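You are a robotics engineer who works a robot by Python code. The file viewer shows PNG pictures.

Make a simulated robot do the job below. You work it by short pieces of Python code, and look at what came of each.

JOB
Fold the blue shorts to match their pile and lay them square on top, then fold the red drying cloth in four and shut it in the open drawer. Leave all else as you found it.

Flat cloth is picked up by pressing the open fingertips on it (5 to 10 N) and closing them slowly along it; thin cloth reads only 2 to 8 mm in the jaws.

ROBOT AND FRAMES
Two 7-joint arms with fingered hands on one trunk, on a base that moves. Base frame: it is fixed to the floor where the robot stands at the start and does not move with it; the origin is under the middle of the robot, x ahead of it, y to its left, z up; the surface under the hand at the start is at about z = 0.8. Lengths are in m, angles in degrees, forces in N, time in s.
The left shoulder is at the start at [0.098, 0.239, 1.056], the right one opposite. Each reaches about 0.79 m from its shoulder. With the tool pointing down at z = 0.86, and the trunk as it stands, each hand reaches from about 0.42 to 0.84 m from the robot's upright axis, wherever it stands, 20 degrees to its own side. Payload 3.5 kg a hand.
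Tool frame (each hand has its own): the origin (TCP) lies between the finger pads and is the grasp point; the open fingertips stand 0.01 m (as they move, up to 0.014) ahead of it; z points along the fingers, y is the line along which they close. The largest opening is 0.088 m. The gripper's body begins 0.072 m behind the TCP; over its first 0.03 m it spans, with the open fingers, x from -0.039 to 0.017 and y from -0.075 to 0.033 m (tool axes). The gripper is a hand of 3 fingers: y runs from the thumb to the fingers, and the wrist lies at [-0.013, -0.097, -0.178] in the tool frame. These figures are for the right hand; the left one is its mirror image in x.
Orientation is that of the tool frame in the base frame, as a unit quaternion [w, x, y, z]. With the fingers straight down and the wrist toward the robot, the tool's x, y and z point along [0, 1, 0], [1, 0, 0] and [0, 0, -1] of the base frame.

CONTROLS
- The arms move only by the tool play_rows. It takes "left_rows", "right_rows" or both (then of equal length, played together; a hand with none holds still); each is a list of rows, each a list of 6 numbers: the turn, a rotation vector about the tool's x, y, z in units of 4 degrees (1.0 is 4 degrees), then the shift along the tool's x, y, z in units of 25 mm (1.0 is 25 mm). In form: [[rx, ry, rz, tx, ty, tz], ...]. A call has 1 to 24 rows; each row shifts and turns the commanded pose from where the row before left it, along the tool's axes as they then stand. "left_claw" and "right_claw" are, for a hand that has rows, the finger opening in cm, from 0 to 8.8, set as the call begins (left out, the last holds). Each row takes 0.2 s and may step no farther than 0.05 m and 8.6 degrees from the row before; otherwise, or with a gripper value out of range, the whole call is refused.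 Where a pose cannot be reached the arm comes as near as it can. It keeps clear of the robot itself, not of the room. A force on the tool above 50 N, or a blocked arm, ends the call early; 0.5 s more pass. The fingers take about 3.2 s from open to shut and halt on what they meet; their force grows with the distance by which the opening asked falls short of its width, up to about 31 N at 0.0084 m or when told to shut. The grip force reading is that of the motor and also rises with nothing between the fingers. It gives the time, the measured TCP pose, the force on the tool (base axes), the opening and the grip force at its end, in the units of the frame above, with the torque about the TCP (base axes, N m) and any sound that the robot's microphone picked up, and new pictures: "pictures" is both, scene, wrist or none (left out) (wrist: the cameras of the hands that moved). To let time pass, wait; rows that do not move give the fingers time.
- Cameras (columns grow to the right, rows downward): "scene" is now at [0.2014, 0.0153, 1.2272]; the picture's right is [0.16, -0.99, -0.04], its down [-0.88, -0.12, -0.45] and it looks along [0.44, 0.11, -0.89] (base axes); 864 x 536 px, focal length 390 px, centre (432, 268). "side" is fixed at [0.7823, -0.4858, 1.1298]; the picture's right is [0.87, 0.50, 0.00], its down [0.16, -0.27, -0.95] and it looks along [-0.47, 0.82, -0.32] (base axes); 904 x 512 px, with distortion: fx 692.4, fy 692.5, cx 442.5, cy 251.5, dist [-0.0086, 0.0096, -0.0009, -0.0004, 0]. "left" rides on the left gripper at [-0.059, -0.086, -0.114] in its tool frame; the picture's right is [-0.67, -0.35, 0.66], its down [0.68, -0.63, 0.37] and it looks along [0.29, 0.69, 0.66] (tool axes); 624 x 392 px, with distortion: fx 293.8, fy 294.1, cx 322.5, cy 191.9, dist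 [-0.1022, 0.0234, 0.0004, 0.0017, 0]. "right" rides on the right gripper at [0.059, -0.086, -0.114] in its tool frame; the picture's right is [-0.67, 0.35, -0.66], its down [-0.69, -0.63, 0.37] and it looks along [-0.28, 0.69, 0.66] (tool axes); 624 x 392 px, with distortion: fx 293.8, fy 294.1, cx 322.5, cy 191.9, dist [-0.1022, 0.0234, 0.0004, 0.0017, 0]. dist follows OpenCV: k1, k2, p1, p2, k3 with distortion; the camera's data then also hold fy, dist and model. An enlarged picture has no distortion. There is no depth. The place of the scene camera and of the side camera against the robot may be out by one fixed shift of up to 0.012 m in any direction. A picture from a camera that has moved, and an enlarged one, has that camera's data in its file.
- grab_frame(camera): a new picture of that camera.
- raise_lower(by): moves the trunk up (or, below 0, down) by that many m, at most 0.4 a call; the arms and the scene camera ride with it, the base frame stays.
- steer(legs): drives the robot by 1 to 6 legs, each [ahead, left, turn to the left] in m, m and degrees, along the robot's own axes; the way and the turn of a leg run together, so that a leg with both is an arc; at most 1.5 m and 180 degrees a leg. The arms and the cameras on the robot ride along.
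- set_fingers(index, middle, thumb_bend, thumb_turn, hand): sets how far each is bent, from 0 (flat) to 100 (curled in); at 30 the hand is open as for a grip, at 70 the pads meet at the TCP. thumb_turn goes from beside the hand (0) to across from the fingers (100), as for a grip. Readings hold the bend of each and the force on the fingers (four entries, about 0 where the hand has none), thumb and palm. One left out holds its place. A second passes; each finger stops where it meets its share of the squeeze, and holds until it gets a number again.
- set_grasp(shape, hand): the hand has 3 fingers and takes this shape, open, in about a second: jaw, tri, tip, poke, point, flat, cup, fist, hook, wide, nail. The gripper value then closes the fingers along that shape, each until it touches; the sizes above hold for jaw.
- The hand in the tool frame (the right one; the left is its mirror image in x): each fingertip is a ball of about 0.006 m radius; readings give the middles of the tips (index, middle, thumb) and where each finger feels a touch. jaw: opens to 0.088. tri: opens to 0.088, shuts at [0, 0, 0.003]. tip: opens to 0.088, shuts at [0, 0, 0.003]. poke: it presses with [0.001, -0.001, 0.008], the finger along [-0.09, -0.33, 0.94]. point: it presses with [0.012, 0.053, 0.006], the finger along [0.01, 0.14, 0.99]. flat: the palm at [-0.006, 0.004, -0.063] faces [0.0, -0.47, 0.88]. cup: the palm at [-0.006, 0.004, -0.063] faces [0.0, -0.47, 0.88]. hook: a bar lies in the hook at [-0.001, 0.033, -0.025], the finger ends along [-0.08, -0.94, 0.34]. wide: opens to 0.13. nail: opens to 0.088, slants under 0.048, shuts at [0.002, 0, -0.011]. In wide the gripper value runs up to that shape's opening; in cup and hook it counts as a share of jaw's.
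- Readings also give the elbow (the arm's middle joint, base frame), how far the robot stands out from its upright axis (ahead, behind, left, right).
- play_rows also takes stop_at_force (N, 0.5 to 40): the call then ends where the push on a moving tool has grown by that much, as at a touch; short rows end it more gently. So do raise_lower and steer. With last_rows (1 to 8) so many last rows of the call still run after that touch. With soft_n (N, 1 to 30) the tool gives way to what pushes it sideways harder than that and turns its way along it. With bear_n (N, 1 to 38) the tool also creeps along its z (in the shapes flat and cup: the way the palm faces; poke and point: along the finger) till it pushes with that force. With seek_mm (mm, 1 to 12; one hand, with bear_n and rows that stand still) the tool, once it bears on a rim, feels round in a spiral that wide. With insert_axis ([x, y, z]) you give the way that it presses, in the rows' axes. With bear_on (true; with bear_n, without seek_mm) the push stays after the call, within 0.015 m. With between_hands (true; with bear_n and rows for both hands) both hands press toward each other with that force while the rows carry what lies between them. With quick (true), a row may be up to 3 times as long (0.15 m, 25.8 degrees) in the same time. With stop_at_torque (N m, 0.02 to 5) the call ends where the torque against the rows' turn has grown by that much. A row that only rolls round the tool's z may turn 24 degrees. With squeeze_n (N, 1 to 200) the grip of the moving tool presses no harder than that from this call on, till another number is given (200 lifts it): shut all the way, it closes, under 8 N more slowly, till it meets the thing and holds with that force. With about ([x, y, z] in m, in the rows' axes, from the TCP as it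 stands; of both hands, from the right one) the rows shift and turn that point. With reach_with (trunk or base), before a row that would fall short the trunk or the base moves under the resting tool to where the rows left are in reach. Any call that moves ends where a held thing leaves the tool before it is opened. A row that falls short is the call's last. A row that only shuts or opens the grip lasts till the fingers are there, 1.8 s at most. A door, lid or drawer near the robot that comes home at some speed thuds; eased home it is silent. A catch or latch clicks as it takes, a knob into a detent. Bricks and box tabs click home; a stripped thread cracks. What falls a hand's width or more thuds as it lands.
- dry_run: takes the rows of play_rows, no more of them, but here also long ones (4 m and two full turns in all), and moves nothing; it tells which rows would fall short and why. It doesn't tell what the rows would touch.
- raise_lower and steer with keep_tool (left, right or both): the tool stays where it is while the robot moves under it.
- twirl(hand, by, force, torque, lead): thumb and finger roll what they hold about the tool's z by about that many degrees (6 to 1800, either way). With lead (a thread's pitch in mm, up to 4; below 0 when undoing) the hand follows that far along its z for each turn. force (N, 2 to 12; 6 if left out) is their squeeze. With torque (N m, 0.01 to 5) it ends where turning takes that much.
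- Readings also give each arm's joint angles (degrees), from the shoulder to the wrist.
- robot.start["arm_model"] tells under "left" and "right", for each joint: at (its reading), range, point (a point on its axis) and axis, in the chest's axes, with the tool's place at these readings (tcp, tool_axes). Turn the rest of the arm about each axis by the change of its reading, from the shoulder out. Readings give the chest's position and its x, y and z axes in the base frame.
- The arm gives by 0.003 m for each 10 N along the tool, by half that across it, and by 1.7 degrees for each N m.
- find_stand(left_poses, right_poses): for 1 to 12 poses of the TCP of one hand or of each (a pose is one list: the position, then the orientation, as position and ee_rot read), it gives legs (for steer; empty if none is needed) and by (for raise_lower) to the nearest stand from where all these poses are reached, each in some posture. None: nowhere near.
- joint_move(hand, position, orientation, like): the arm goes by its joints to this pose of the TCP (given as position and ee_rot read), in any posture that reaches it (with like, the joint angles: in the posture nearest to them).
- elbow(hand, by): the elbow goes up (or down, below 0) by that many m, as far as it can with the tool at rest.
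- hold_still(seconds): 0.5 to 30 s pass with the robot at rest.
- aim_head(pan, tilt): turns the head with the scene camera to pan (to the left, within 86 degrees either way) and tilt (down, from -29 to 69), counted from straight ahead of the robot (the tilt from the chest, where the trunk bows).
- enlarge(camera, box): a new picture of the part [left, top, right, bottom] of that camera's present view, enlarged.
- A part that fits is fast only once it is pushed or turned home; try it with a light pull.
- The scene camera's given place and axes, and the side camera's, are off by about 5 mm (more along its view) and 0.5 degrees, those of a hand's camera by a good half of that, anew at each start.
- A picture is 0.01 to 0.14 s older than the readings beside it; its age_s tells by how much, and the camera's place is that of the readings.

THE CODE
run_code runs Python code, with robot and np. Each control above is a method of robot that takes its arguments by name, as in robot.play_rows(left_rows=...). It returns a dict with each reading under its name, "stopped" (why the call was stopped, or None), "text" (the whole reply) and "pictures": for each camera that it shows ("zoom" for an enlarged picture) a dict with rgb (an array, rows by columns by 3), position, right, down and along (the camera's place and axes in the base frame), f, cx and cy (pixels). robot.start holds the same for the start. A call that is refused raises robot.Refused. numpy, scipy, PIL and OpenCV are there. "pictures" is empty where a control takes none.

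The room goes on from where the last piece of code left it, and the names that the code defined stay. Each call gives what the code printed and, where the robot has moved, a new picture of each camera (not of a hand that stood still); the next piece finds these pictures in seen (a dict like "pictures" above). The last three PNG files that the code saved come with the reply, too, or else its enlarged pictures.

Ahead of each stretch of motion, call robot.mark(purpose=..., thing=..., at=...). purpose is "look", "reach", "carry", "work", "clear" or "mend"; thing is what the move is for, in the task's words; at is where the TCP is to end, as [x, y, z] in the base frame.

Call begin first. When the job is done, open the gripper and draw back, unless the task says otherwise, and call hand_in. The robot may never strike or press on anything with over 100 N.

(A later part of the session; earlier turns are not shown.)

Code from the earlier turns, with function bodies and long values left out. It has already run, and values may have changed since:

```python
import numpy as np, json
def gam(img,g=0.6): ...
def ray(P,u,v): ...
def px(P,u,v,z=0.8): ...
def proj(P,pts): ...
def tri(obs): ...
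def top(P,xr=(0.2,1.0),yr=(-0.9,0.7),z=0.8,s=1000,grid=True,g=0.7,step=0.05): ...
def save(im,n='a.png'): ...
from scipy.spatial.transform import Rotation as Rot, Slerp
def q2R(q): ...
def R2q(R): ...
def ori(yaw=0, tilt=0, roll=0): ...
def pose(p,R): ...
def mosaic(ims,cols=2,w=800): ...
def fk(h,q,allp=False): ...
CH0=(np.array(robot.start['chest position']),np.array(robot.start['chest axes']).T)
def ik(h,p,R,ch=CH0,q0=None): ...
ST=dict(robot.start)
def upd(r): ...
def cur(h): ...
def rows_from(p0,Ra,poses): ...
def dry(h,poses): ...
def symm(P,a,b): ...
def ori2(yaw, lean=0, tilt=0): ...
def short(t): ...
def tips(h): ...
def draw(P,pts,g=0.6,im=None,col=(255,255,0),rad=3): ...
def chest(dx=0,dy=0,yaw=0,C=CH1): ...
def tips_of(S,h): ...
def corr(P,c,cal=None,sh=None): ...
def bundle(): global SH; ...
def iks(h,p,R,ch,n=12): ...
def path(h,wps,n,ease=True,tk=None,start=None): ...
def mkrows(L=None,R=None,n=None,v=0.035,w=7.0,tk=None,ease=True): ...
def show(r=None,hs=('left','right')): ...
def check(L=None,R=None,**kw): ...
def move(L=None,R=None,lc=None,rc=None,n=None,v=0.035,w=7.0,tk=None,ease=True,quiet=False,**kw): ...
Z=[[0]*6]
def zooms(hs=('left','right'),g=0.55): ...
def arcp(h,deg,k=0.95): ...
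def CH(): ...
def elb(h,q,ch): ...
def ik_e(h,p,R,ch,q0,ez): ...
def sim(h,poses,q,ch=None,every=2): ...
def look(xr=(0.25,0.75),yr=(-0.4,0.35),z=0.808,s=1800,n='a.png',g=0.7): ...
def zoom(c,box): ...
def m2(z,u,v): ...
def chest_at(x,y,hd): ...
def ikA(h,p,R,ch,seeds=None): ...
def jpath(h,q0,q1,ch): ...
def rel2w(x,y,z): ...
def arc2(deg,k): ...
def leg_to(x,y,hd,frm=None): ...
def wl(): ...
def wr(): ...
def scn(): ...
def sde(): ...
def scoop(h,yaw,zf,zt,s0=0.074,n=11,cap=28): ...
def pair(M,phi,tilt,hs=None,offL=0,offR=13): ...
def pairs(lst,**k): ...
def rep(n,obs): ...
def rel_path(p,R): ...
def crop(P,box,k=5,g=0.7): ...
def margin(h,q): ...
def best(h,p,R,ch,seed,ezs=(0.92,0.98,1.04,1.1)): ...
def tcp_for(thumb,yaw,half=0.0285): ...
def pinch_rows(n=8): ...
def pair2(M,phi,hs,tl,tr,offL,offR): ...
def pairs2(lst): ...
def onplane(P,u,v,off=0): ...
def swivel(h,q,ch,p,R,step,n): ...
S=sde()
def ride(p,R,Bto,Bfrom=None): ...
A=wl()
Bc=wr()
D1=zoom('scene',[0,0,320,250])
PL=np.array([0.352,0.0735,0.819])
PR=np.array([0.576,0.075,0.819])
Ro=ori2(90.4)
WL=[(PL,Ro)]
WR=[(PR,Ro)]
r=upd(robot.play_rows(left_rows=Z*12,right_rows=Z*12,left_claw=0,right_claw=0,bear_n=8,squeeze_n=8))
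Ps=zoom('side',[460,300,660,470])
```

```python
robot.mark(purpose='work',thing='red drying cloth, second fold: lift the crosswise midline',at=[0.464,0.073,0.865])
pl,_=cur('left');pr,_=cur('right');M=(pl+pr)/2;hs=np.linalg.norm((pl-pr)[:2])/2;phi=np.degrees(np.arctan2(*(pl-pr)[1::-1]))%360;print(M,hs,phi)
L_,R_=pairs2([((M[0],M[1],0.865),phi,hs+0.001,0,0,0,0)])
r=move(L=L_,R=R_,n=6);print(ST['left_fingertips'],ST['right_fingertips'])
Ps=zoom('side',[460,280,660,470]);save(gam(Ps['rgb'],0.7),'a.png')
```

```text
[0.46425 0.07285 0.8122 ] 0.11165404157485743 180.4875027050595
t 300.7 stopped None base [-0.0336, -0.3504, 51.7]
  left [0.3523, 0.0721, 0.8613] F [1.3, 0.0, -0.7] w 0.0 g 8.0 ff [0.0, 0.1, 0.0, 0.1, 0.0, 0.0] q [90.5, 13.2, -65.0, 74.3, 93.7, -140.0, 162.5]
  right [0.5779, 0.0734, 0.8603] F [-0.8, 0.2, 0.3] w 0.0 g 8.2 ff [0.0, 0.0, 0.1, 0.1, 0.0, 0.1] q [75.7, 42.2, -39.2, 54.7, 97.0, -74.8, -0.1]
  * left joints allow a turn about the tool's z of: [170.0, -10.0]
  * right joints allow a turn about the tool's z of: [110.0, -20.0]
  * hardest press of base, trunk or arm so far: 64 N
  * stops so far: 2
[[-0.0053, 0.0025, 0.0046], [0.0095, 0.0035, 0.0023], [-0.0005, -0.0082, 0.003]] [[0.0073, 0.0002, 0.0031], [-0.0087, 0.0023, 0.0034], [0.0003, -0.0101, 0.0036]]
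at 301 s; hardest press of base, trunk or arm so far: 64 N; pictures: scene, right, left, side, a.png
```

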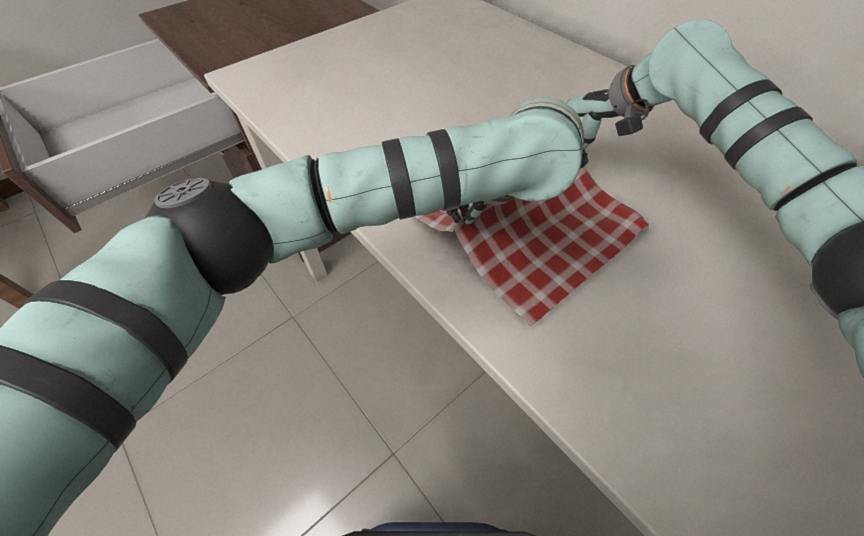

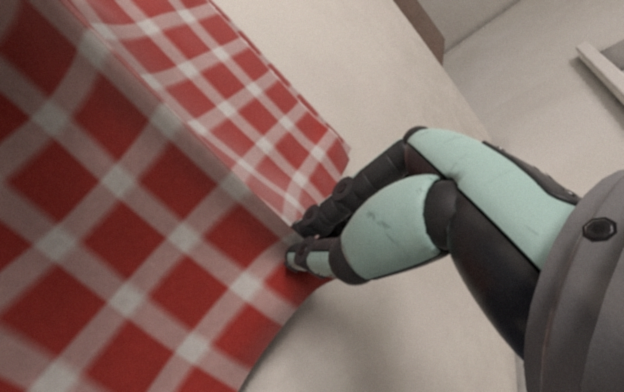

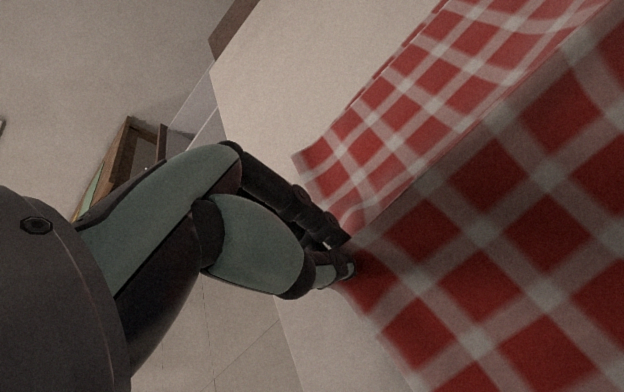

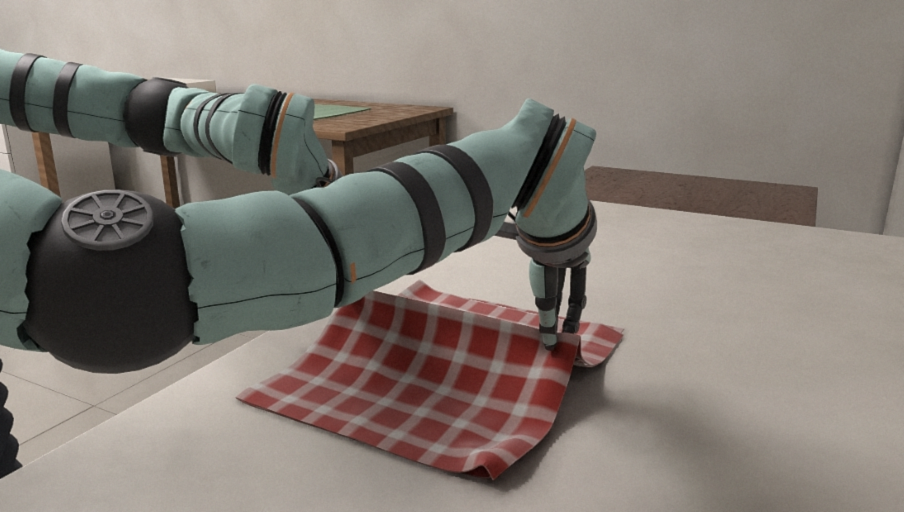

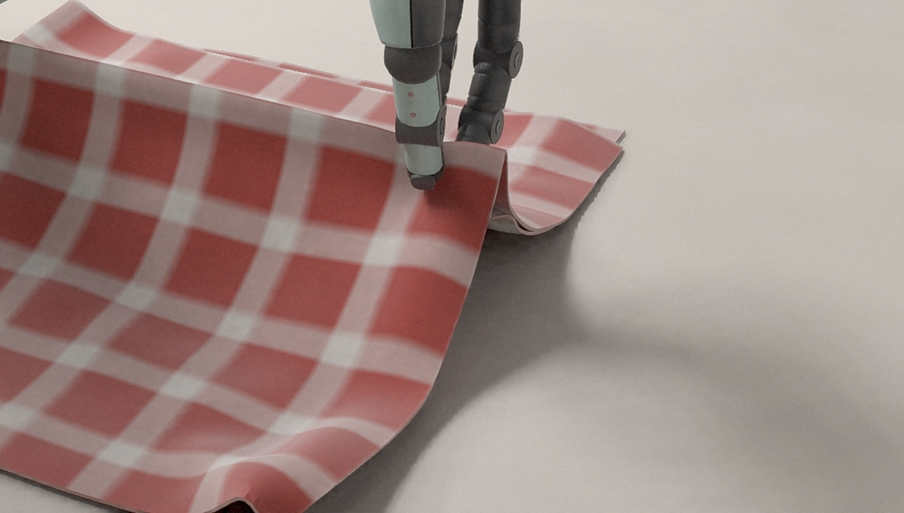

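```python
import cv2
crop=cv2.resize(S['rgb'][140:290,340:620],None,fx=3.2,fy=3.2,interpolation=cv2.INTER_CUBIC);save(gam(crop,0.7),'a.png')
D2=zoom('scene',[0,30,160,130]);save(gam(D2['rgb'],0.7),'b.png')
D3=zoom('scene',[0,130,180,240]);save(gam(D3['rgb'],0.7),'c.png')
for nm,a,b in [('panel top near',(5,366),(361,197)),('near wall top front',(57,362),(375,205)),('far wall top front',(-8,189),(452,175)),('cab far front',(297,28),(596,166)),('table corner',(439,158),(519,193)),('panel bottom near',(158,498),(361,270))]:
    print(nm,tri([(D1,*a),(S,*b)]))
```

```text
panel top near (array([-0.22092165,  0.84302089,  0.72355603]), [np.float64(0.001886105333729388), np.float64(0.0018861053337296387)])
near wall top front (array([-0.19092862,  0.85786013,  0.70326903]), [np.float64(0.0011240589963918378), np.float64(0.001124058996391812)])
far wall top front (array([-0.20592273,  1.27012578,  0.69961355]), [np.float64(0.002568271406116774), np.float64(0.002568271406116511)])
cab far front (array([0.19945699, 1.35568421, 0.75045491]), [np.float64(8.714240733052804e-05), np.float64(8.714240733030005e-05)])
table corner (array([0.21816409, 0.7976008 , 0.79723525]), [np.float64(0.0017572846633343141), np.float64(0.0017572846633345043)])
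panel bottom near (array([-0.21702755,  0.8265698 ,  0.53953613]), [np.float64(0.002360887785760722), np.float64(0.002360887785760627)])
at 301 s; hardest press of base, trunk or arm so far: 64 N; pictures: a.png, b.png, c.png
```

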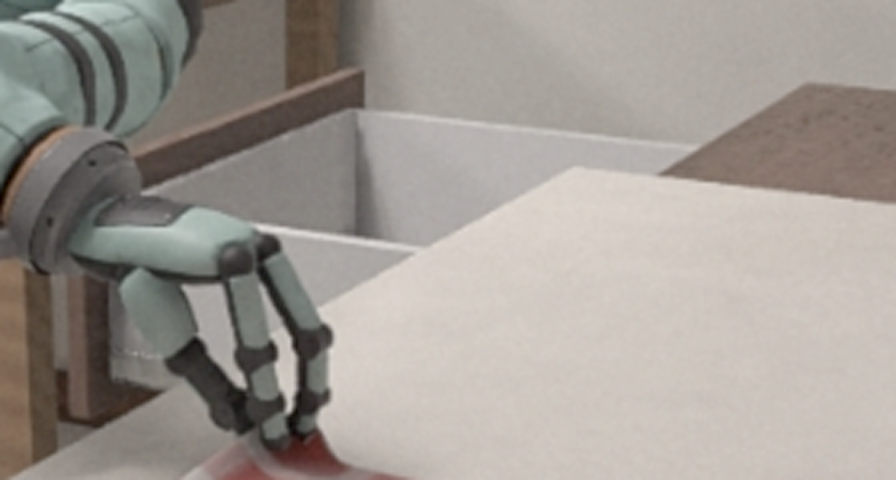

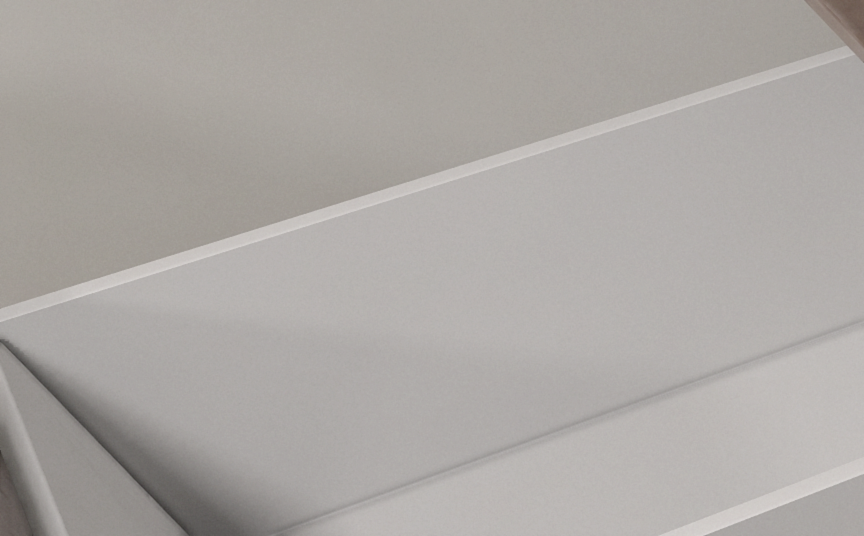

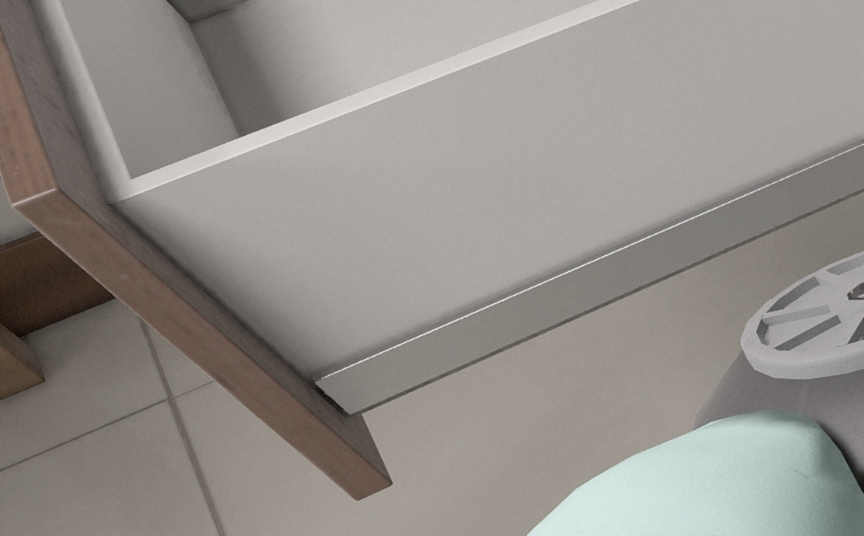

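```python
zr=0.702
print('near wall',[px(D1,u,v,zr).round(3) for u,v in [(57,362),(260,283),(466,204)]])
print('far wall inner',[px(D2,u,v,zr).round(3) for u,v in [(0,321),(430,188),(853,54)]])
print('inner near front corner',px(D3,130,180,zr).round(3))
for z in (0.54,0.55,0.56,0.57,0.58): print(z,[px(D1,u,v,z).round(3) for u,v in [(83,285),(250,224),(418,163)]])
print('cab top',[px(D1,u,v,0.751).round(3) for u,v in [(297,28),(440,182),(395,1),(815,22)]])
print('panel',[px(D3,u,v,0.725).round(3) for u,v in [(13,206),(58,190)]],[px(D3,u,v,0.54).round(3) for u,v in [(358,498),(392,484)]])
```

```text
near wall [array([-0.192,  0.862,  0.702]), array([0.002, 0.872, 0.702]), array([0.235, 0.881, 0.702])]
far wall inner [array([-0.199,  1.262,  0.702]), array([-0.008,  1.268,  0.702]), array([0.209, 1.279, 0.702])]
inner near front corner [-0.19   0.873  0.702]
0.54 [array([-0.217,  1.325,  0.54 ]), array([0.004, 1.337, 0.54 ]), array([0.26, 1.35, 0.54])]
0.55 [array([-0.213,  1.305,  0.55 ]), array([0.005, 1.316, 0.55 ]), array([0.258, 1.329, 0.55 ])]
0.56 [array([-0.209,  1.284,  0.56 ]), array([0.006, 1.295, 0.56 ]), array([0.255, 1.308, 0.56 ])]
0.57 [array([-0.205,  1.263,  0.57 ]), array([0.007, 1.274, 0.57 ]), array([0.253, 1.287, 0.57 ])]
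0.58 [array([-0.201,  1.242,  0.58 ]), array([0.008, 1.253, 0.58 ]), array([0.251, 1.266, 0.58 ])]
cab top [array([0.199, 1.354, 0.751]), array([0.215, 0.849, 0.751]), array([0.335, 1.357, 0.751]), array([0.771, 0.924, 0.751])]
panel [array([-0.221,  0.842,  0.725]), array([-0.204,  0.842,  0.725])] [array([-0.215,  0.829,  0.54 ]), array([-0.2  ,  0.828,  0.54 ])]
at 301 s; hardest press of base, trunk or arm so far: 64 N; pictures: none, as the robot has not moved
```

```python
print(CH0)
TH=2.3
Rd=Rot.from_euler('z',TH,degrees=True);Od=np.array([-0.19,0.873,0])   # drawer frame: origin = inner near front corner
def d2w(a,b,z): return Od+Rd.apply([a,b,z])
def boxes(s=0):
    return {'floor':([s,0,0.54],[0.45+s,0.39,0.572]),'near':([s-0.01,-0.012,0.55],[0.45+s,0,0.702]),'far':([s-0.01,0.39,0.55],[0.45+s,0.402,0.702]),
     'panel':([s-0.032,-0.04,0.54],[s,0.43,0.727]),'cab':([0.404,-0.045,0],[0.95,0.47,0.752]),'table':([0.403,-2,0.76],[1.2,-0.09,0.801]),'side':([-1.5,0.40,0],[-0.40,1.0,0.78])}
def bdist(P,rad,s=0,skip=()):
    Q=Rd.inv().apply(np.atleast_2d(P)-Od);out=(9,'')
    for k,(lo,hi) in boxes(s).items():
        if k in skip: continue
        d=np.linalg.norm(np.maximum(np.maximum(np.array(lo)-Q,Q-np.array(hi)),0),axis=1)-rad
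        if d.min()<out[0]: out=(d.min(),k)
    return out
def armclear(h,q,ch,s=0):
    p,R,pts=fk(h,q,True);w=lambda x:ch[0]+ch[1]@x;m=1 if h=='right' else -1
    seg=lambda a,b:np.linspace(w(a),w(b),8)
    parts={'upper':(seg(pts[1],pts[3]),0.062),'fore':(seg(pts[3],pts[5]),0.052),'wrist':(seg(pts[5],pts[6]),0.055),'hand':(seg(pts[6],p+R@[0,-0.05,-0.11]),0.045),'palm':(seg(p+R@[0,-0.05,-0.11],p+R@[0,0.01,-0.06]),0.03),'cam':(w(p+R@[0.059*m,-0.086,-0.114]),0.03)}
    res=[(bdist(P,r,s),k) for k,(P,r) in parts.items()];b=min(res,key=lambda t:t[0][0])
    return round(b[0][0],3),b[1]+'/'+b[0][1]
c,Mx=CH();bow0=np.degrees(np.arcsin(-Mx[2,0]));print(c,bow0)
def chest_m(B,zc):
    bow=np.interp(zc,[0.917,0.963,1.063,1.085],[30.5,25,14.7,12.8]);ax=np.interp(zc,[0.917,0.963,1.063,1.085],[0.125,0.10,0.05,0.0406])
    Rz=Rot.from_euler('z',B[2],degrees=True)
    return (np.array([B[0],B[1],0])+Rz.apply([ax,0,zc]),(Rz*Rot.from_euler('y',bow,degrees=True)).as_matrix())
print(chest_m(ST['robot x, y, heading'],1.085),CH())
hs2=hs+0.0015
bh=ST['robot x, y, heading'][2];Mc=rel2w(0.70,0,1.04);print(Mc)
LL,RL=pairs2([((0.462,0.082,0.93),176,hs2,4,4,0,0),((0.452,0.11,1.0),166,hs2,9,9,0,0),(Mc,bh+90,hs2,12,12,0,0)])
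qlc,_=sim('left',path('left',LL,16),ST['left_joint angles']);qrc,_=sim('right',path('right',RL,16),ST['right_joint angles'])
```

```text
(array([4.820e-02, 7.000e-04, 1.063e+00]), array([[ 9.681e-01,  0.000e+00,  2.505e-01],
       [-2.000e-04,  1.000e+00,  6.000e-04],
       [-2.505e-01, -7.000e-04,  9.681e-01]]))
[-0.0056 -0.3193  1.085 ] 12.844159070504274
(array([-0.00843697, -0.31853808,  1.085     ]), array([[ 6.04377123e-01, -7.84776371e-01,  1.37311113e-01],
       [ 7.65274171e-01,  6.19779032e-01,  1.73866026e-01],
       [-2.21548498e-01, -1.38777878e-17,  9.75149354e-01]])) (array([-0.0056, -0.3193,  1.085 ]), array([[ 0.6083, -0.7813,  0.1396],
       [ 0.7619,  0.6241,  0.173 ],
       [-0.2223,  0.0011,  0.975 ]]))
[0.40024532 0.19894346 1.04      ]
0 [  91.   14.  -65.   74.   94. -140.  161.] 0.0 0.0 [0.07 0.07 1.03]
2 [  94.   16.  -64.   77.   97. -143.  161.] 0.0 0.0 [0.07 0.08 1.05]
4 [  96.   19.  -62.   79.   98. -145.  158.] 0.0 0.0 [0.06 0.09 1.07]
6 [  97.   22.  -58.   82.   94. -143.  148.] 0.0 0.0 [0.05 0.1  1.08]
8 [  96.   27.  -54.   84.   86. -136.  133.] 0.0 0.0 [0.03 0.12 1.08]
10 [  94.   32.  -50.   85.   79. -124.  114.] 0.0 0.0 [0.   0.13 1.08]
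12 [  93.   37.  -47.   83.   75. -112.   97.] 0.0 0.0 [-0.02  0.15  1.08]
14 [  91.   40.  -44.   81.   73. -102.   83.] 0.0 0.0 [-0.04  0.15  1.08]
15 [ 90.  41. -44.  79.  72. -99.  78.] 0.0 0.0 [-0.04  0.16  1.08]
0 [ 76.  42. -39.  54.  97. -75.   0.] 0.0 0.0 [ 0.48 -0.29  1.02]
2 [ 77.  44. -39.  58.  97. -75.   5.] 0.0 0.0 [ 0.48 -0.29  1.02]
4 [ 78.  47. -39.  63.  96. -76.  11.] 0.0 0.0 [ 0.49 -0.3   1.04]
6 [ 80.  49. -39.  68.  93. -77.  21.] 0.0 0.0 [ 0.49 -0.31  1.05]
8 [ 83.  50. -40.  73.  89. -78.  32.] 0.0 0.0 [ 0.49 -0.31  1.06]
10 [ 86.  50. -43.  76.  83. -82.  49.] 0.0 0.0 [ 0.49 -0.3   1.08]
12 [ 90.  47. -46.  78.  78. -88.  64.] 0.0 0.0 [ 0.48 -0.28  1.09]
14 [ 93.  43. -48.  78.  75. -94.  75.] 0.0 0.0 [ 0.47 -0.26  1.09]
15 [ 94.  41. -49.  78.  74. -96.  79.] 0.0 0.0 [ 0.46 -0.25  1.09]
at 301 s; hardest press of base, trunk or arm so far: 64 N; pictures: none, as the robot has not moved
```

```python
def simc(h,poses,q,ch,s=0,every=0):
    wc=(9,'');wm=99;we=0
    for i,(p,R) in enumerate(poses):
        q,e,a=ik(h,p,R,ch,q);c=armclear(h,q,ch,s);wc=min(wc,c);wm=min(wm,margin(h,q));we=max(we,e+3*a)
        if every and (i%every==0 or i==len(poses)-1): print(i,p.round(2),q.round(0),round(e,1),elb(h,q,ch).round(2),c)
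    return q,wc,round(wm),round(we,1)
def laypath(a=0.205,b0=0.35,b1=0.16,t1=20):
    ph=180+TH
    return pairs2([(d2w(a,b0+0.005,0.80),ph,hs2,12,12,0,0),(d2w(a,b0,0.755),ph,hs2,12,12,0,0),(d2w(a,b0-0.04,0.725),ph,hs2,12,12,0,0),(d2w(a,b1+0.03,0.625),ph,hs2,t1,t1,0,0),(d2w(a,b1,0.597),ph,hs2,t1,t1,0,0)])
def trial(B3,zc,every=0,**kw):
    out=[];ch=chest_m(B3,zc);LP=laypath(**kw)
    for h,q,W,c0 in (('left',qlc,LP[0],LL[-1]),('right',qrc,LP[1],RL[-1])):
        p,R=ride(c0[0],c0[1],ST['robot x, y, heading'],B3)
        for zz in np.linspace(1.085,zc,5): q,e,a=ik(h,p+[0,0,zz-1.085],R,chest_m(B3,zz),q)
        st=(p+[0,0,zc-1.085],R)
        out.append(simc(h,path(h,W,14,start=st),q,ch,every=every))
    return out
for B3 in [(-0.02,0.50,92.3),(-0.08,0.50,88),(-0.12,0.50,82),(-0.16,0.52,78)]:
    for zc in (0.92,0.95,0.98):
        o=trial(B3,zc);print(B3,zc,[x[1:] for x in o])
```

```text
(-0.02, 0.5, 92.3) 0.92 [((np.float64(-0.052), 'fore/panel'), 18, np.float64(0.0)), ((np.float64(-0.062), 'upper/table'), 10, np.float64(0.0))]
(-0.02, 0.5, 92.3) 0.95 [((np.float64(-0.048), 'fore/panel'), 25, np.float64(0.0)), ((np.float64(-0.062), 'upper/table'), 17, np.float64(0.0))]
(-0.02, 0.5, 92.3) 0.98 [((np.float64(-0.041), 'fore/panel'), 32, np.float64(0.0)), ((np.float64(-0.062), 'upper/table'), 25, np.float64(0.0))]
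(-0.08, 0.5, 88) 0.92 [((np.float64(-0.052), 'fore/panel'), 21, np.float64(0.0)), ((np.float64(-0.062), 'upper/table'), 11, np.float64(0.0))]
(-0.08, 0.5, 88) 0.95 [((np.float64(-0.049), 'fore/panel'), 27, np.float64(0.0)), ((np.float64(-0.062), 'upper/table'), 19, np.float64(0.0))]
(-0.08, 0.5, 88) 0.98 [((np.float64(-0.042), 'fore/panel'), 35, np.float64(0.0)), ((np.float64(-0.062), 'upper/table'), 26, np.float64(0.0))]
(-0.12, 0.5, 82) 0.92 [((np.float64(-0.052), 'fore/panel'), 20, np.float64(0.0)), ((np.float64(-0.062), 'upper/table'), 16, np.float64(0.0))]
(-0.12, 0.5, 82) 0.95 [((np.float64(-0.05), 'fore/panel'), 27, np.float64(0.0)), ((np.float64(-0.062), 'upper/table'), 23, np.float64(0.0))]
(-0.12, 0.5, 82) 0.98 [((np.float64(-0.043), 'fore/panel'), 34, np.float64(0.0)), ((np.float64(-0.062), 'upper/table'), 31, np.float64(0.0))]
(-0.16, 0.52, 78) 0.92 [((np.float64(-0.051), 'fore/panel'), 13, np.float64(0.0)), ((np.float64(-0.062), 'upper/table'), 16, np.float64(0.0))]
(-0.16, 0.52, 78) 0.95 [((np.float64(-0.051), 'fore/panel'), 27, np.float64(0.0)), ((np.float64(-0.062), 'upper/table'), 23, np.float64(0.0))]
(-0.16, 0.52, 78) 0.98 [((np.float64(-0.044), 'fore/panel'), 33, np.float64(0.0)), ((np.float64(-0.062), 'upper/table'), 31, np.float64(0.0))]
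at 301 s; hardest press of base, trunk or arm so far: 64 N; pictures: none, as the robot has not moved
```

```python
LP=laypath(t1=12)
for B3 in [(-0.02,0.52,92.3),(-0.10,0.52,85)]:
  for zc in (0.93,0.98,1.02):
    ch=chest_m(B3,zc);print(B3,zc)
    for h,W in (('left',LP[0]),('right',LP[1])):
        for k in (1,-1):
            s=''
            for ez in (0.86,0.9,0.94,0.98,1.02):
                q=ik_e(h,W[k][0],W[k][1],ch,[80,55,-70,90,60,-70,100],ez);q,e,a=ik(h,W[k][0],W[k][1],ch,q)
                s+=f' | {elb(h,q,ch)[2]:.2f} m{margin(h,q):.0f} e{e:.0f} {armclear(h,q,ch)[0]} {armclear(h,q,ch)[1]}'
            print(' ',h,k,s)
```

```text
(-0.02, 0.52, 92.3) 0.93
  left 1  | 0.86 m46 e0 0.092 palm/far | 0.90 m46 e0 0.092 palm/far | 0.94 m46 e0 0.092 palm/far | 0.98 m46 e0 0.092 palm/far | 1.02 m37 e0 0.092 palm/far
  left -1  | 0.86 m17 e0 0.0 wrist/near | 0.90 m10 e0 0.0 wrist/near | 0.94 m2 e0 0.0 wrist/near | 0.94 m2 e0 0.0 wrist/near | 0.94 m2 e0 0.0 wrist/near
  right 1  | 0.86 m40 e0 0.031 upper/table | 0.90 m39 e0 0.05 upper/table | 0.94 m39 e0 0.063 upper/table | 0.98 m39 e0 0.067 upper/table | 1.02 m38 e0 0.071 upper/table
  right -1  | 0.86 m9 e0 -0.022 fore/cab | 0.90 m9 e0 -0.01 fore/cab | 0.94 m9 e0 -0.002 fore/cab | 0.97 m2 e0 0.0 wrist/near | 0.97 m2 e0 0.0 wrist/near
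(-0.02, 0.52, 92.3) 0.98
  left 1  | 0.86 m56 e0 0.092 palm/far | 0.90 m55 e0 0.092 palm/far | 0.94 m55 e0 0.092 palm/far | 0.98 m55 e0 0.092 palm/far | 1.02 m46 e0 0.092 palm/far
  left -1  | 0.86 m29 e0 0.0 wrist/near | 0.90 m20 e0 0.0 wrist/near | 0.94 m10 e0 0.0 wrist/near | 0.97 m2 e0 0.0 wrist/near | 0.97 m2 e0 0.0 wrist/near
  right 1  | 0.86 m49 e0 0.041 upper/table | 0.90 m48 e0 0.07 upper/table | 0.94 m48 e0 0.077 palm/cab | 0.98 m48 e0 0.077 palm/cab | 1.02 m47 e0 0.077 palm/cab
  right -1  | 0.86 m21 e0 -0.022 fore/cab | 0.90 m21 e0 -0.01 fore/cab | 0.94 m20 e0 -0.002 fore/cab | 0.98 m6 e0 0.0 wrist/near | 0.99 m2 e0 0.0 wrist/near
(-0.02, 0.52, 92.3) 1.02
  left 1  | 0.86 m49 e0 0.092 palm/far | 0.90 m56 e0 0.092 palm/far | 0.94 m60 e0 0.092 palm/far | 0.98 m62 e0 0.092 palm/far | 1.02 m50 e0 0.092 palm/far
  left -1  | 0.86 m39 e0 0.0 wrist/near | 0.90 m28 e0 0.0 wrist/near | 0.94 m17 e0 0.0 wrist/near | 0.98 m5 e0 0.0 wrist/near | 0.99 m2 e0 0.0 wrist/near
  right 1  | 0.86 m58 e0 0.037 upper/table | 0.90 m57 e0 0.072 upper/table | 0.94 m57 e0 0.077 palm/cab | 0.98 m57 e0 0.077 palm/cab | 1.02 m53 e0 0.077 palm/cab
  right -1  | 0.86 m32 e0 -0.022 fore/cab | 0.90 m32 e0 -0.01 fore/cab | 0.94 m26 e0 -0.002 fore/cab | 0.98 m11 e0 0.0 wrist/near | 1.00 m2 e0 0.0 wrist/near
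(-0.1, 0.52, 85) 0.93
  left 1  | 0.86 m45 e0 0.092 palm/far | 0.90 m45 e0 0.092 palm/far | 0.94 m45 e0 0.092 palm/far | 0.98 m45 e0 0.092 palm/far | 1.02 m37 e0 0.092 palm/far
  left -1  | 0.86 m4 e0 0.0 wrist/near | 0.87 m2 e0 0.0 wrist/near | 0.87 m2 e0 0.0 wrist/near | 0.87 m2 e0 0.0 wrist/near | 0.87 m2 e0 0.0 wrist/near
  right 1  | 0.86 m46 e0 0.023 upper/table | 0.90 m46 e0 0.047 upper/table | 0.94 m46 e0 0.068 upper/table | 0.98 m46 e0 0.077 palm/cab | 1.02 m36 e0 0.077 palm/cab
  right -1  | 0.86 m12 e0 -0.022 fore/cab | 0.90 m12 e0 -0.01 fore/cab | 0.94 m13 e0 -0.002 fore/cab | 0.98 m9 e0 0.0 wrist/near | 1.00 m2 e0 0.0 wrist/near
(-0.1, 0.52, 85) 0.98
  left 1  | 0.86 m54 e0 0.092 palm/far | 0.90 m54 e0 0.092 palm/far | 0.94 m54 e0 0.092 palm/far | 0.98 m54 e0 0.092 palm/far | 1.02 m46 e0 0.092 palm/far
  left -1  | 0.86 m17 e0 0.0 wrist/near | 0.90 m9 e0 0.0 wrist/near | 0.94 m2 e0 0.0 wrist/near | 0.94 m2 e0 0.0 wrist/near | 0.94 m2 e0 0.0 wrist/near
  right 1  | 0.86 m56 e0 0.026 upper/table | 0.90 m55 e0 0.059 upper/table | 0.94 m55 e0 0.077 palm/cab | 0.98 m55 e0 0.077 palm/cab | 1.02 m45 e0 0.077 palm/cab
  right -1  | 0.86 m25 e0 -0.022 fore/cab | 0.90 m25 e0 -0.01 fore/cab | 0.94 m25 e0 -0.002 fore/cab | 0.98 m17 e0 0.0 wrist/near | 1.01 m2 e0 0.0 wrist/near
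(-0.1, 0.52, 85) 1.02
  left 1  | 0.86 m49 e0 0.092 palm/far | 0.90 m55 e0 0.092 palm/far | 0.94 m60 e0 0.092 palm/far | 0.98 m61 e0 0.092 palm/far | 1.02 m50 e0 0.092 palm/far
  left -1  | 0.86 m28 e0 0.0 wrist/near | 0.90 m18 e0 0.0 wrist/near | 0.94 m9 e0 0.0 wrist/near | 0.97 m2 e0 0.0 wrist/near | 0.97 m2 e0 0.0 wrist/near
  right 1  | 0.86 m58 e0 0.019 upper/table | 0.90 m65 e0 0.056 upper/table | 0.94 m64 e0 0.077 palm/cab | 0.98 m64 e0 0.077 palm/cab | 1.02 m51 e0 0.077 palm/cab
  right -1  | 0.86 m36 e0 -0.022 fore/table | 0.90 m36 e0 -0.009 fore/cab | 0.94 m36 e0 -0.001 fore/cab | 0.98 m23 e0 0.0 wrist/near | 1.02 m2 e0 0.0 wrist/near
at 301 s; hardest press of base, trunk or arm so far: 64 N; pictures: none, as the robot has not moved
```

```python
def layfwd(a=0.19,b0=0.10,b1=0.295,t0=8,t1=0):
    ph=180+TH
    return pairs2([(d2w(a,b0-0.005,0.80),ph,hs2,t0,t0,0,0),(d2w(a,b0,0.755),ph,hs2,t0,t0,0,0),(d2w(a,b0+0.04,0.725),ph,hs2,t0*0.7,t0*0.7,0,0),(d2w(a,b1-0.03,0.625),ph,hs2,t1,t1,0,0),(d2w(a,b1,0.597),ph,hs2,t1,t1,0,0)])
def trial2(B3,zc,ez,every=0,**kw):
    out=[];ch=chest_m(B3,zc);LP=layfwd(**kw)
    for h,W in (('left',LP[0]),('right',LP[1])):
        st=(W[0][0]+[0,0,0.12],W[0][1])
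        q=ik_e(h,st[0],st[1],ch,[80,55,-60,100,70,-90,100],ez);q,e,a=ik(h,st[0],st[1],ch,q);e0=elb(h,q,ch)[2]
        o=simc(h,path(h,W,14,start=st),q,ch,every=every);out.append((round(e0,2),float(elb(h,o[0],ch)[2].round(2)),float(o[1][0]),o[1][1],o[2],float(o[3])))
    return out
for B3 in [(-0.02,0.46,92.3),(-0.08,0.47,87)]:
    for zc in (0.96,1.0,1.04):
        for ez in (zc-0.02,zc+0.04,zc+0.10):
            print(B3,zc,trial2(B3,zc,ez))
```

```text
(-0.02, 0.46, 92.3) 0.96 [(np.float64(0.96), 0.79, 0.002, 'fore/panel', 2, 0.0), (np.float64(0.94), 0.77, -0.062, 'upper/table', 3, 0.0)]
(-0.02, 0.46, 92.3) 0.96 [(np.float64(1.0), 0.82, 0.008, 'fore/panel', 8, 0.0), (np.float64(1.0), 0.82, -0.01, 'fore/cab', 2, 0.0)]
(-0.02, 0.46, 92.3) 0.96 [(np.float64(1.06), 0.86, 0.009, 'wrist/panel', 8, 0.0), (np.float64(1.06), 0.83, -0.007, 'fore/cab', 2, 0.0)]
(-0.02, 0.46, 92.3) 1.0 [(np.float64(0.98), 0.85, 0.009, 'wrist/panel', 12, 0.0), (np.float64(0.98), 0.84, -0.012, 'upper/table', 7, 0.0)]
(-0.02, 0.46, 92.3) 1.0 [(np.float64(1.04), 0.87, 0.009, 'wrist/panel', 12, 0.0), (np.float64(1.04), 0.87, 0.013, 'fore/cab', 6, 0.0)]
(-0.02, 0.46, 92.3) 1.0 [(np.float64(1.1), 0.9, 0.009, 'wrist/panel', 11, 0.0), (np.float64(1.1), 0.91, 0.024, 'fore/cab', 5, 0.0)]
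(-0.02, 0.46, 92.3) 1.04 [(np.float64(1.02), 0.9, 0.009, 'wrist/panel', 16, 0.0), (np.float64(1.02), 0.89, 0.027, 'fore/cab', 10, 0.0)]
(-0.02, 0.46, 92.3) 1.04 [(np.float64(1.08), 0.91, 0.009, 'wrist/panel', 16, 0.0), (np.float64(1.08), 0.91, 0.03, 'fore/cab', 10, 0.0)]
(-0.02, 0.46, 92.3) 1.04 [(np.float64(1.14), 0.91, 0.009, 'wrist/panel', 15, 0.0), (np.float64(1.14), 0.93, 0.033, 'wrist/cab', 10, 0.0)]
(-0.08, 0.47, 87) 0.96 [(np.float64(1.0), 0.8, 0.004, 'fore/panel', 2, 0.0), (np.float64(0.94), 0.77, -0.062, 'upper/table', 3, 0.0)]
(-0.08, 0.47, 87) 0.96 [(np.float64(1.0), 0.8, 0.004, 'fore/panel', 2, 0.0), (np.float64(1.0), 0.82, -0.017, 'upper/table', 2, 0.0)]
(-0.08, 0.47, 87) 0.96 [(np.float64(1.06), 0.85, 0.009, 'wrist/panel', 8, 0.0), (np.float64(1.06), 0.84, 0.0, 'upper/table', 2, 0.0)]
(-0.08, 0.47, 87) 1.0 [(np.float64(0.99), 0.85, 0.009, 'wrist/panel', 2, 0.0), (np.float64(0.98), 0.84, -0.022, 'upper/table', 7, 0.0)]
(-0.08, 0.47, 87) 1.0 [(np.float64(1.04), 0.87, 0.009, 'wrist/panel', 12, 0.0), (np.float64(1.04), 0.87, 0.018, 'fore/cab', 6, 0.0)]
(-0.08, 0.47, 87) 1.0 [(np.float64(1.1), 0.9, 0.009, 'wrist/panel', 11, 0.0), (np.float64(1.1), 0.91, 0.028, 'fore/cab', 6, 0.0)]
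(-0.08, 0.47, 87) 1.04 [(np.float64(1.02), 0.89, 0.009, 'wrist/panel', 16, 0.0), (np.float64(1.02), 0.89, 0.028, 'upper/table', 11, 0.0)]
(-0.08, 0.47, 87) 1.04 [(np.float64(1.08), 0.91, 0.009, 'wrist/panel', 15, 0.0), (np.float64(1.08), 0.9, 0.033, 'wrist/cab', 10, 0.0)]
(-0.08, 0.47, 87) 1.04 [(np.float64(1.14), 0.92, 0.009, 'wrist/panel', 15, 0.0), (np.float64(1.14), 0.93, 0.033, 'wrist/cab', 10, 0.0)]
at 301 s; hardest press of base, trunk or arm so far: 64 N; pictures: none, as the robot has not moved
```

```python
def full(B3,zc,ahead=0.58,every=0,zcar=1.03,**kw):
    global LL,RL
    Mc=rel2w(ahead,-0.03,zcar);off=TH+90-B3[2]
    LL,RL=pairs2([((0.46,0.08,0.93),176,hs2,4,4,0,0),((0.435,0.09,0.995),165,hs2,9,9,0,0),(Mc,bh+90+off,hs2,12,12,0,0)])
    ch=chest_m(B3,zc);LP=layfwd(**kw);out=[]
    for h,W0,W in (('left',LL,LP[0]),('right',RL,LP[1])):
        q,c0,m0,e0=simc(h,path(h,W0,12),ST[h+'_joint angles'],CH())
        p,R=ride(W0[-1][0],W0[-1][1],ST['robot x, y, heading'],B3);p=p+[0,0,zc-1.085]
        q,e,a=ik(h,p,R,ch,q)
        o=simc(h,path(h,W,16,start=(p,R)),q,ch,every=every);out.append((m0,float(e0),'|',float(elb(h,o[0],ch)[2].round(2)),float(o[1][0]),o[1][1],o[2],float(o[3])))
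    return out
for B3 in [(-0.04,0.52,92),(-0.08,0.52,87),(-0.08,0.49,87)]:
    for zc in (1.085,1.05):
        print(B3,zc,full(B3,zc,a=0.20,b0=0.085,b1=0.285))
full((-0.07,0.52,88),1.085,every=2,a=0.20,b0=0.085,b1=0.285)
```

```text
(-0.04, 0.52, 92) 1.085 [(11, 0.0, '|', 0.92, 0.019, 'wrist/panel', 12, 0.0), (31, 0.0, '|', 0.9, 0.02, 'fore/cab', 2, 0.0)]
(-0.04, 0.52, 92) 1.05 [(11, 0.0, '|', 0.9, 0.019, 'wrist/panel', 7, 0.0), (31, 0.0, '|', 0.78, -0.032, 'upper/table', 2, 17.6)]
(-0.08, 0.52, 87) 1.085 [(11, 0.0, '|', 0.93, 0.019, 'wrist/panel', 12, 0.0), (33, 0.0, '|', 0.92, 0.023, 'wrist/cab', 4, 0.0)]
(-0.08, 0.52, 87) 1.05 [(11, 0.0, '|', 0.91, 0.019, 'wrist/panel', 6, 0.0), (33, 0.0, '|', 0.81, -0.062, 'upper/table', 2, 2.6)]
(-0.08, 0.49, 87) 1.085 [(11, 0.0, '|', 0.93, 0.019, 'wrist/panel', 13, 0.0), (33, 0.0, '|', 0.92, 0.023, 'wrist/cab', 10, 0.0)]
(-0.08, 0.49, 87) 1.05 [(11, 0.0, '|', 0.9, 0.019, 'wrist/panel', 13, 0.0), (33, 0.0, '|', 0.89, 0.022, 'fore/cab', 6, 0.0)]
0 [-0.13  1.07  1.01] [  84.   42.  -45.  115.   90. -136.  124.] 0.0 [-0.4   0.91  1.05] (np.float64(0.307), 'upper/panel')
2 [-0.12  1.02  0.97] [  83.   43.  -53.  125.   93. -140.  139.] 0.0 [-0.4   0.91  1.04] (np.float64(0.281), 'palm/panel')
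4 [-0.11  0.98  0.9 ] [  78.   41.  -62.  132.   89. -143.  151.] 0.0 [-0.4   0.9   1.01] (np.float64(0.222), 'palm/panel')
6 [-0.11  0.96  0.83] [  70.   38.  -71.  131.   73. -138.  149.] 0.0 [-0.4   0.89  0.96] (np.float64(0.153), 'palm/panel')
8 [-0.11  0.97  0.75] [  66.   37.  -80.  121.   53. -118.  141.] 0.0 [-0.4   0.87  0.94] (np.float64(0.087), 'palm/panel')
10 [-0.11  1.04  0.7 ] [ 69.  36. -82. 100.  46. -92. 125.] 0.0 [-0.39  0.88  0.95] (np.float64(0.061), 'palm/panel')
12 [-0.11  1.1   0.65] [ 71.  30. -84.  78.  45. -73. 112.] 0.0 [-0.36  0.89  0.95] (np.float64(0.037), 'wrist/panel')
14 [-0.11  1.15  0.61] [ 72.  21. -85.  55.  45. -57.  99.] 0.0 [-0.31  0.89  0.93] (np.float64(0.021), 'wrist/panel')
15 [-0.11  1.16  0.6 ] [ 72.  16. -86.  43.  46. -49.  92.] 0.0 [-0.29  0.88  0.93] (np.float64(0.019), 'wrist/panel')
0 [0.1  1.08 1.01] [  83.   62.  -47.  117.   84. -104.   97.] 0.0 [0.37 0.84 1.09] (np.float64(0.226), 'upper/table')
2 [0.11 1.03 0.97] [  76.   67.  -49.  130.   80. -104.  105.] 0.0 [0.39 0.81 1.07] (np.float64(0.21), 'upper/table')
4 [0.11 0.99 0.9 ] [  66.   69.  -52.  139.   70. -102.  110.] 0.0 [0.41 0.79 1.04] (np.float64(0.179), 'upper/table')
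6 [0.12 0.97 0.83] [ 55.  66. -58. 139.  53. -97. 110.] 0.0 [0.41 0.77 1.  ] (np.float64(0.133), 'palm/cab')
8 [0.12 0.98 0.75] [ 49.  61. -64. 128.  37. -86. 107.] 0.0 [0.4  0.76 0.96] (np.float64(0.074), 'fore/table')
10 [0.12 1.05 0.7 ] [ 55.  52. -67. 105.  38. -71.  95.] 0.0 [0.37 0.79 0.94] (np.float64(0.051), 'wrist/cab')
12 [0.11 1.11 0.65] [ 60.  43. -70.  82.  41. -58.  84.] 0.0 [0.32 0.82 0.93] (np.float64(0.029), 'wrist/cab')
14 [0.11 1.16 0.61] [ 64.  32. -72.  58.  45. -45.  71.] 0.0 [0.27 0.85 0.92] (np.float64(0.023), 'wrist/cab')
15 [0.11 1.17 0.6 ] [ 65.  27. -73.  47.  47. -39.  65.] 0.0 [0.24 0.85 0.92] (np.float64(0.023), 'wrist/cab')
at 301 s; hardest press of base, trunk or arm so far: 64 N; pictures: none, as the robot has not moved
```

```python
B3=(-0.08,0.50,87.0)
print(full(B3,1.085,ahead=0.56,zcar=1.025,a=0.20,b0=0.085,b1=0.285));print(LL[-1][0],RL[-1][0])
robot.mark(purpose='work',thing='red drying cloth, second fold: lift till it hangs in four',at=((LL[-1][0]+RL[-1][0])/2).round(3).tolist())
LL2,RL2=pairs2([((0.46,0.078,0.935),176.5,hs2,4,4,0,0),((0.432,0.08,1.0),166,hs2,9,9,0,0),(rel2w(0.56,-0.03,1.03),bh+90+5.3,hs2,12,12,0,0)])
if check(L=LL2,R=RL2,n=18):
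    r=move(L=LL2,R=RL2,n=18);print(ST['left_elbow'],ST['right_elbow']);print(ST['left_fingertips'],ST['right_fingertips'])
```

```text
[(11, 0.0, '|', 0.92, 0.019, 'wrist/panel', 15, 0.0), (28, 0.0, '|', 0.92, 0.023, 'wrist/cab', 8, 0.0)]
[0.24212058 0.1321095  1.025     ] [0.43191851 0.00885329 1.025     ]
18 rows: every row is in reach
t 304.7 stopped None base [-0.0336, -0.3504, 51.7]
  left [0.2404, 0.1327, 1.0301] F [1.6, -0.5, 0.8] w 0.0 g 8.4 ff [0.0, 0.0, 0.0, 0.0, 0.0, 0.0] q [94.8, 50.8, -54.5, 116.8, 94.9, -127.3, 126.9]
  right [0.4296, 0.009, 1.0296] F [-0.1, 1.4, -0.6] w 0.0 g 7.9 ff [0.0, 0.0, 0.0, 0.1, 0.1, 0.1] q [86.9, 61.6, -48.3, 117.1, 85.8, -104.0, 97.3]
  * left joints allow a turn about the tool's z of: [150.0, -80.0]
  * right joints allow a turn about the tool's z of: [50.0, -130.0]
  * hardest press of base, trunk or arm so far: 64 N
  * stops so far: 2
[-0.084, 0.167, 1.113] [0.507, -0.348, 1.101]
[[-0.0053, 0.0029, 0.0032], [0.0095, 0.0035, 0.0023], [-0.0005, -0.0082, 0.003]] [[0.0073, 0.0002, 0.0031], [-0.0087, 0.0023, 0.0034], [0.0003, -0.0101, 0.0036]]
at 305 s; hardest press of base, trunk or arm so far: 64 N; pictures: scene, right, left, side
```

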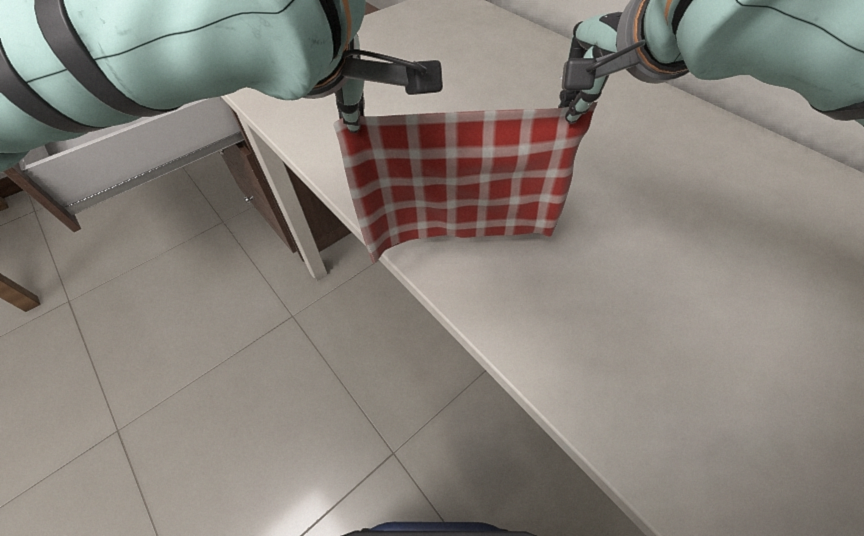

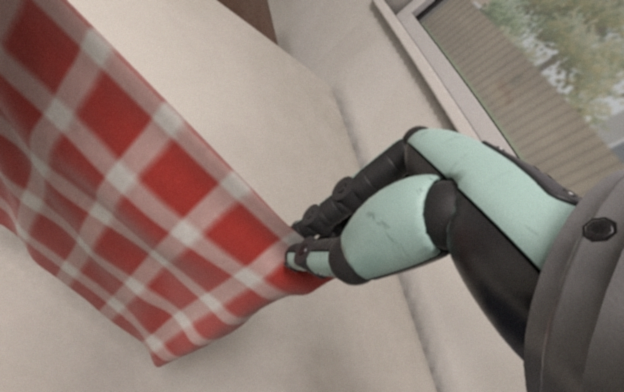

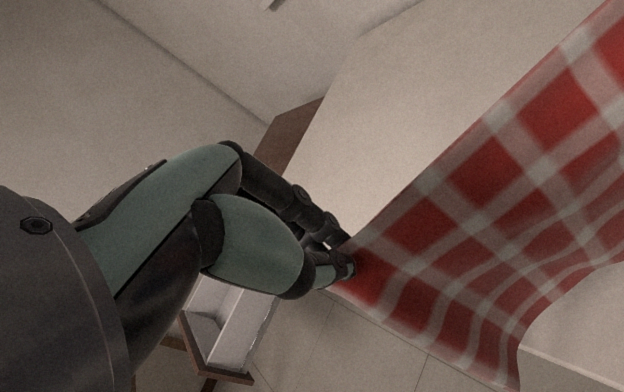

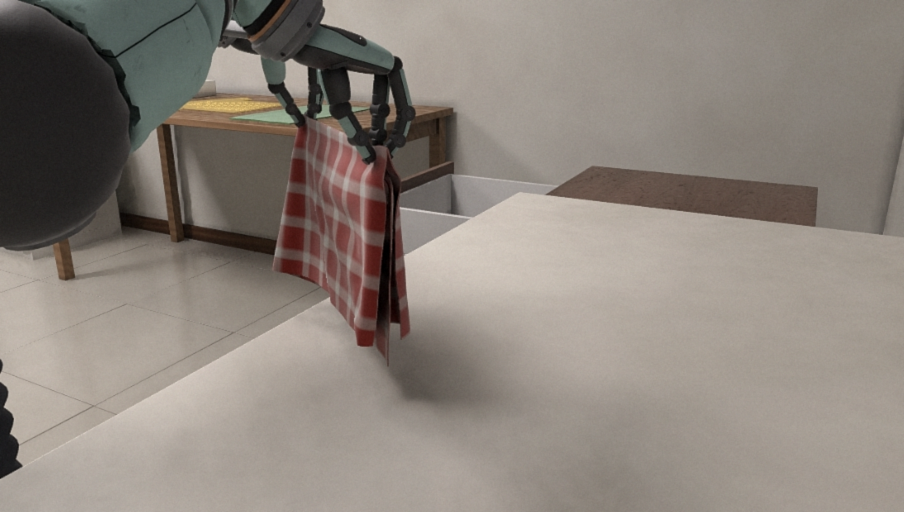

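```python
Ps=zoom('side',[200,100,500,380]);save(gam(Ps['rgb'],0.7),'a.png')
Pc=zoom('scene',[310,90,620,280]);save(gam(Pc['rgb'],0.7),'b.png')
Ps2=zoom('side',[320,260,450,380]);save(gam(Ps2['rgb'],0.6),'c.png')
```

```text
at 307 s; hardest press of base, trunk or arm so far: 64 N; pictures: a.png, b.png, c.png
```

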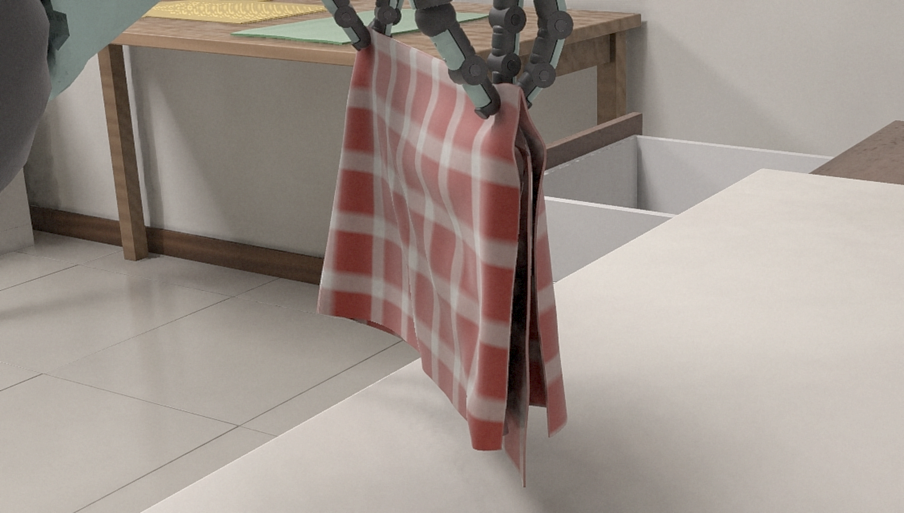

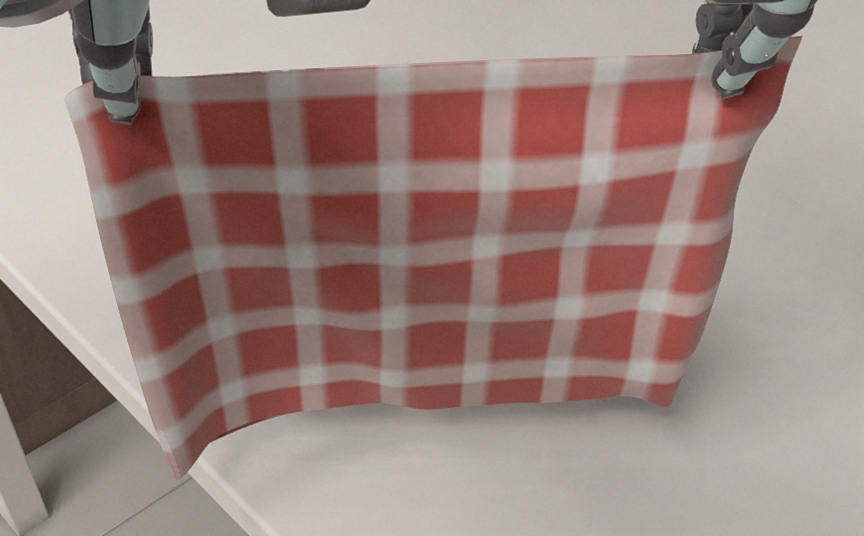

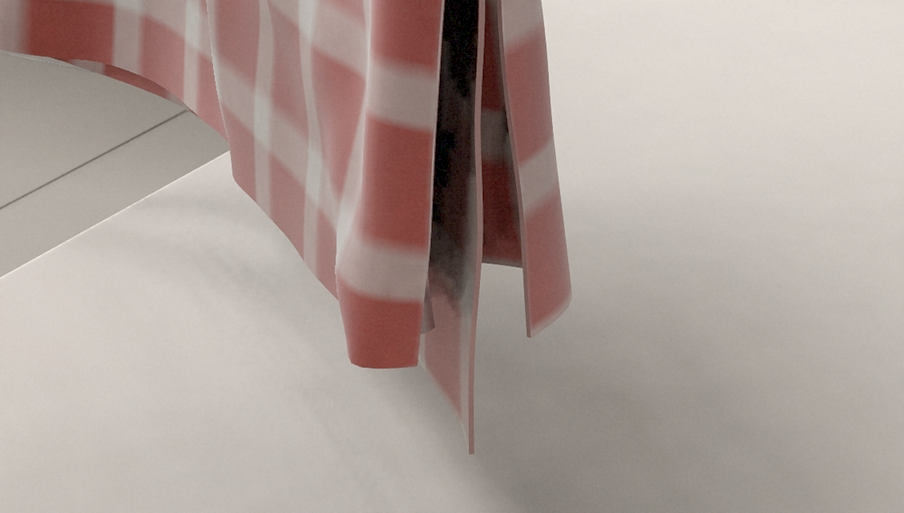

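```python
Bm=(-0.10,-0.05,80.0)
legs=[leg_to(*Bm),leg_to(*B3,frm=Bm)];print(legs)
robot.mark(purpose='carry',thing='red drying cloth to the open drawer',at=[-0.02,1.06,1.03])
r=upd(robot.steer(legs=legs));show(r,['left','right']);print(ST['left_elbow'],ST['right_elbow'],ST['chest position'],ST['stands out'])
```

```text
[[0.24947040982537122, 0.1853688020898745, 28.299999999999997], [0.5490700027771691, 0.04241670564163576, 7.0]]
t 311.8 stopped None base [-0.0694, 0.4991, 85.9]
  left [-0.1166, 1.0487, 1.0316] F [1.7, 0.7, -0.8] w 0.0 g 8.4 ff [0.1, 0.0, 0.0, 0.0, 0.1, 0.0] q [94.9, 50.8, -54.7, 117.1, 94.8, -127.5, 127.4]
  right [0.1094, 1.0541, 1.031] F [-0.8, 1.1, 0.0] w 0.0 g 8.1 ff [0.0, 0.0, 0.0, 0.0, 0.0, 0.0] q [86.9, 61.7, -48.2, 117.2, 86.0, -104.1, 97.3]
  * hardest press of base, trunk or arm so far: 64 N
  * stops so far: 2
[-0.403, 0.896, 1.114] [0.375, 0.805, 1.102] [-0.0651, 0.5374, 1.0841] [0.6, 0.24, 0.43, 0.49]
at 312 s; hardest press of base, trunk or arm so far: 64 N; pictures: scene, right, left, side
```

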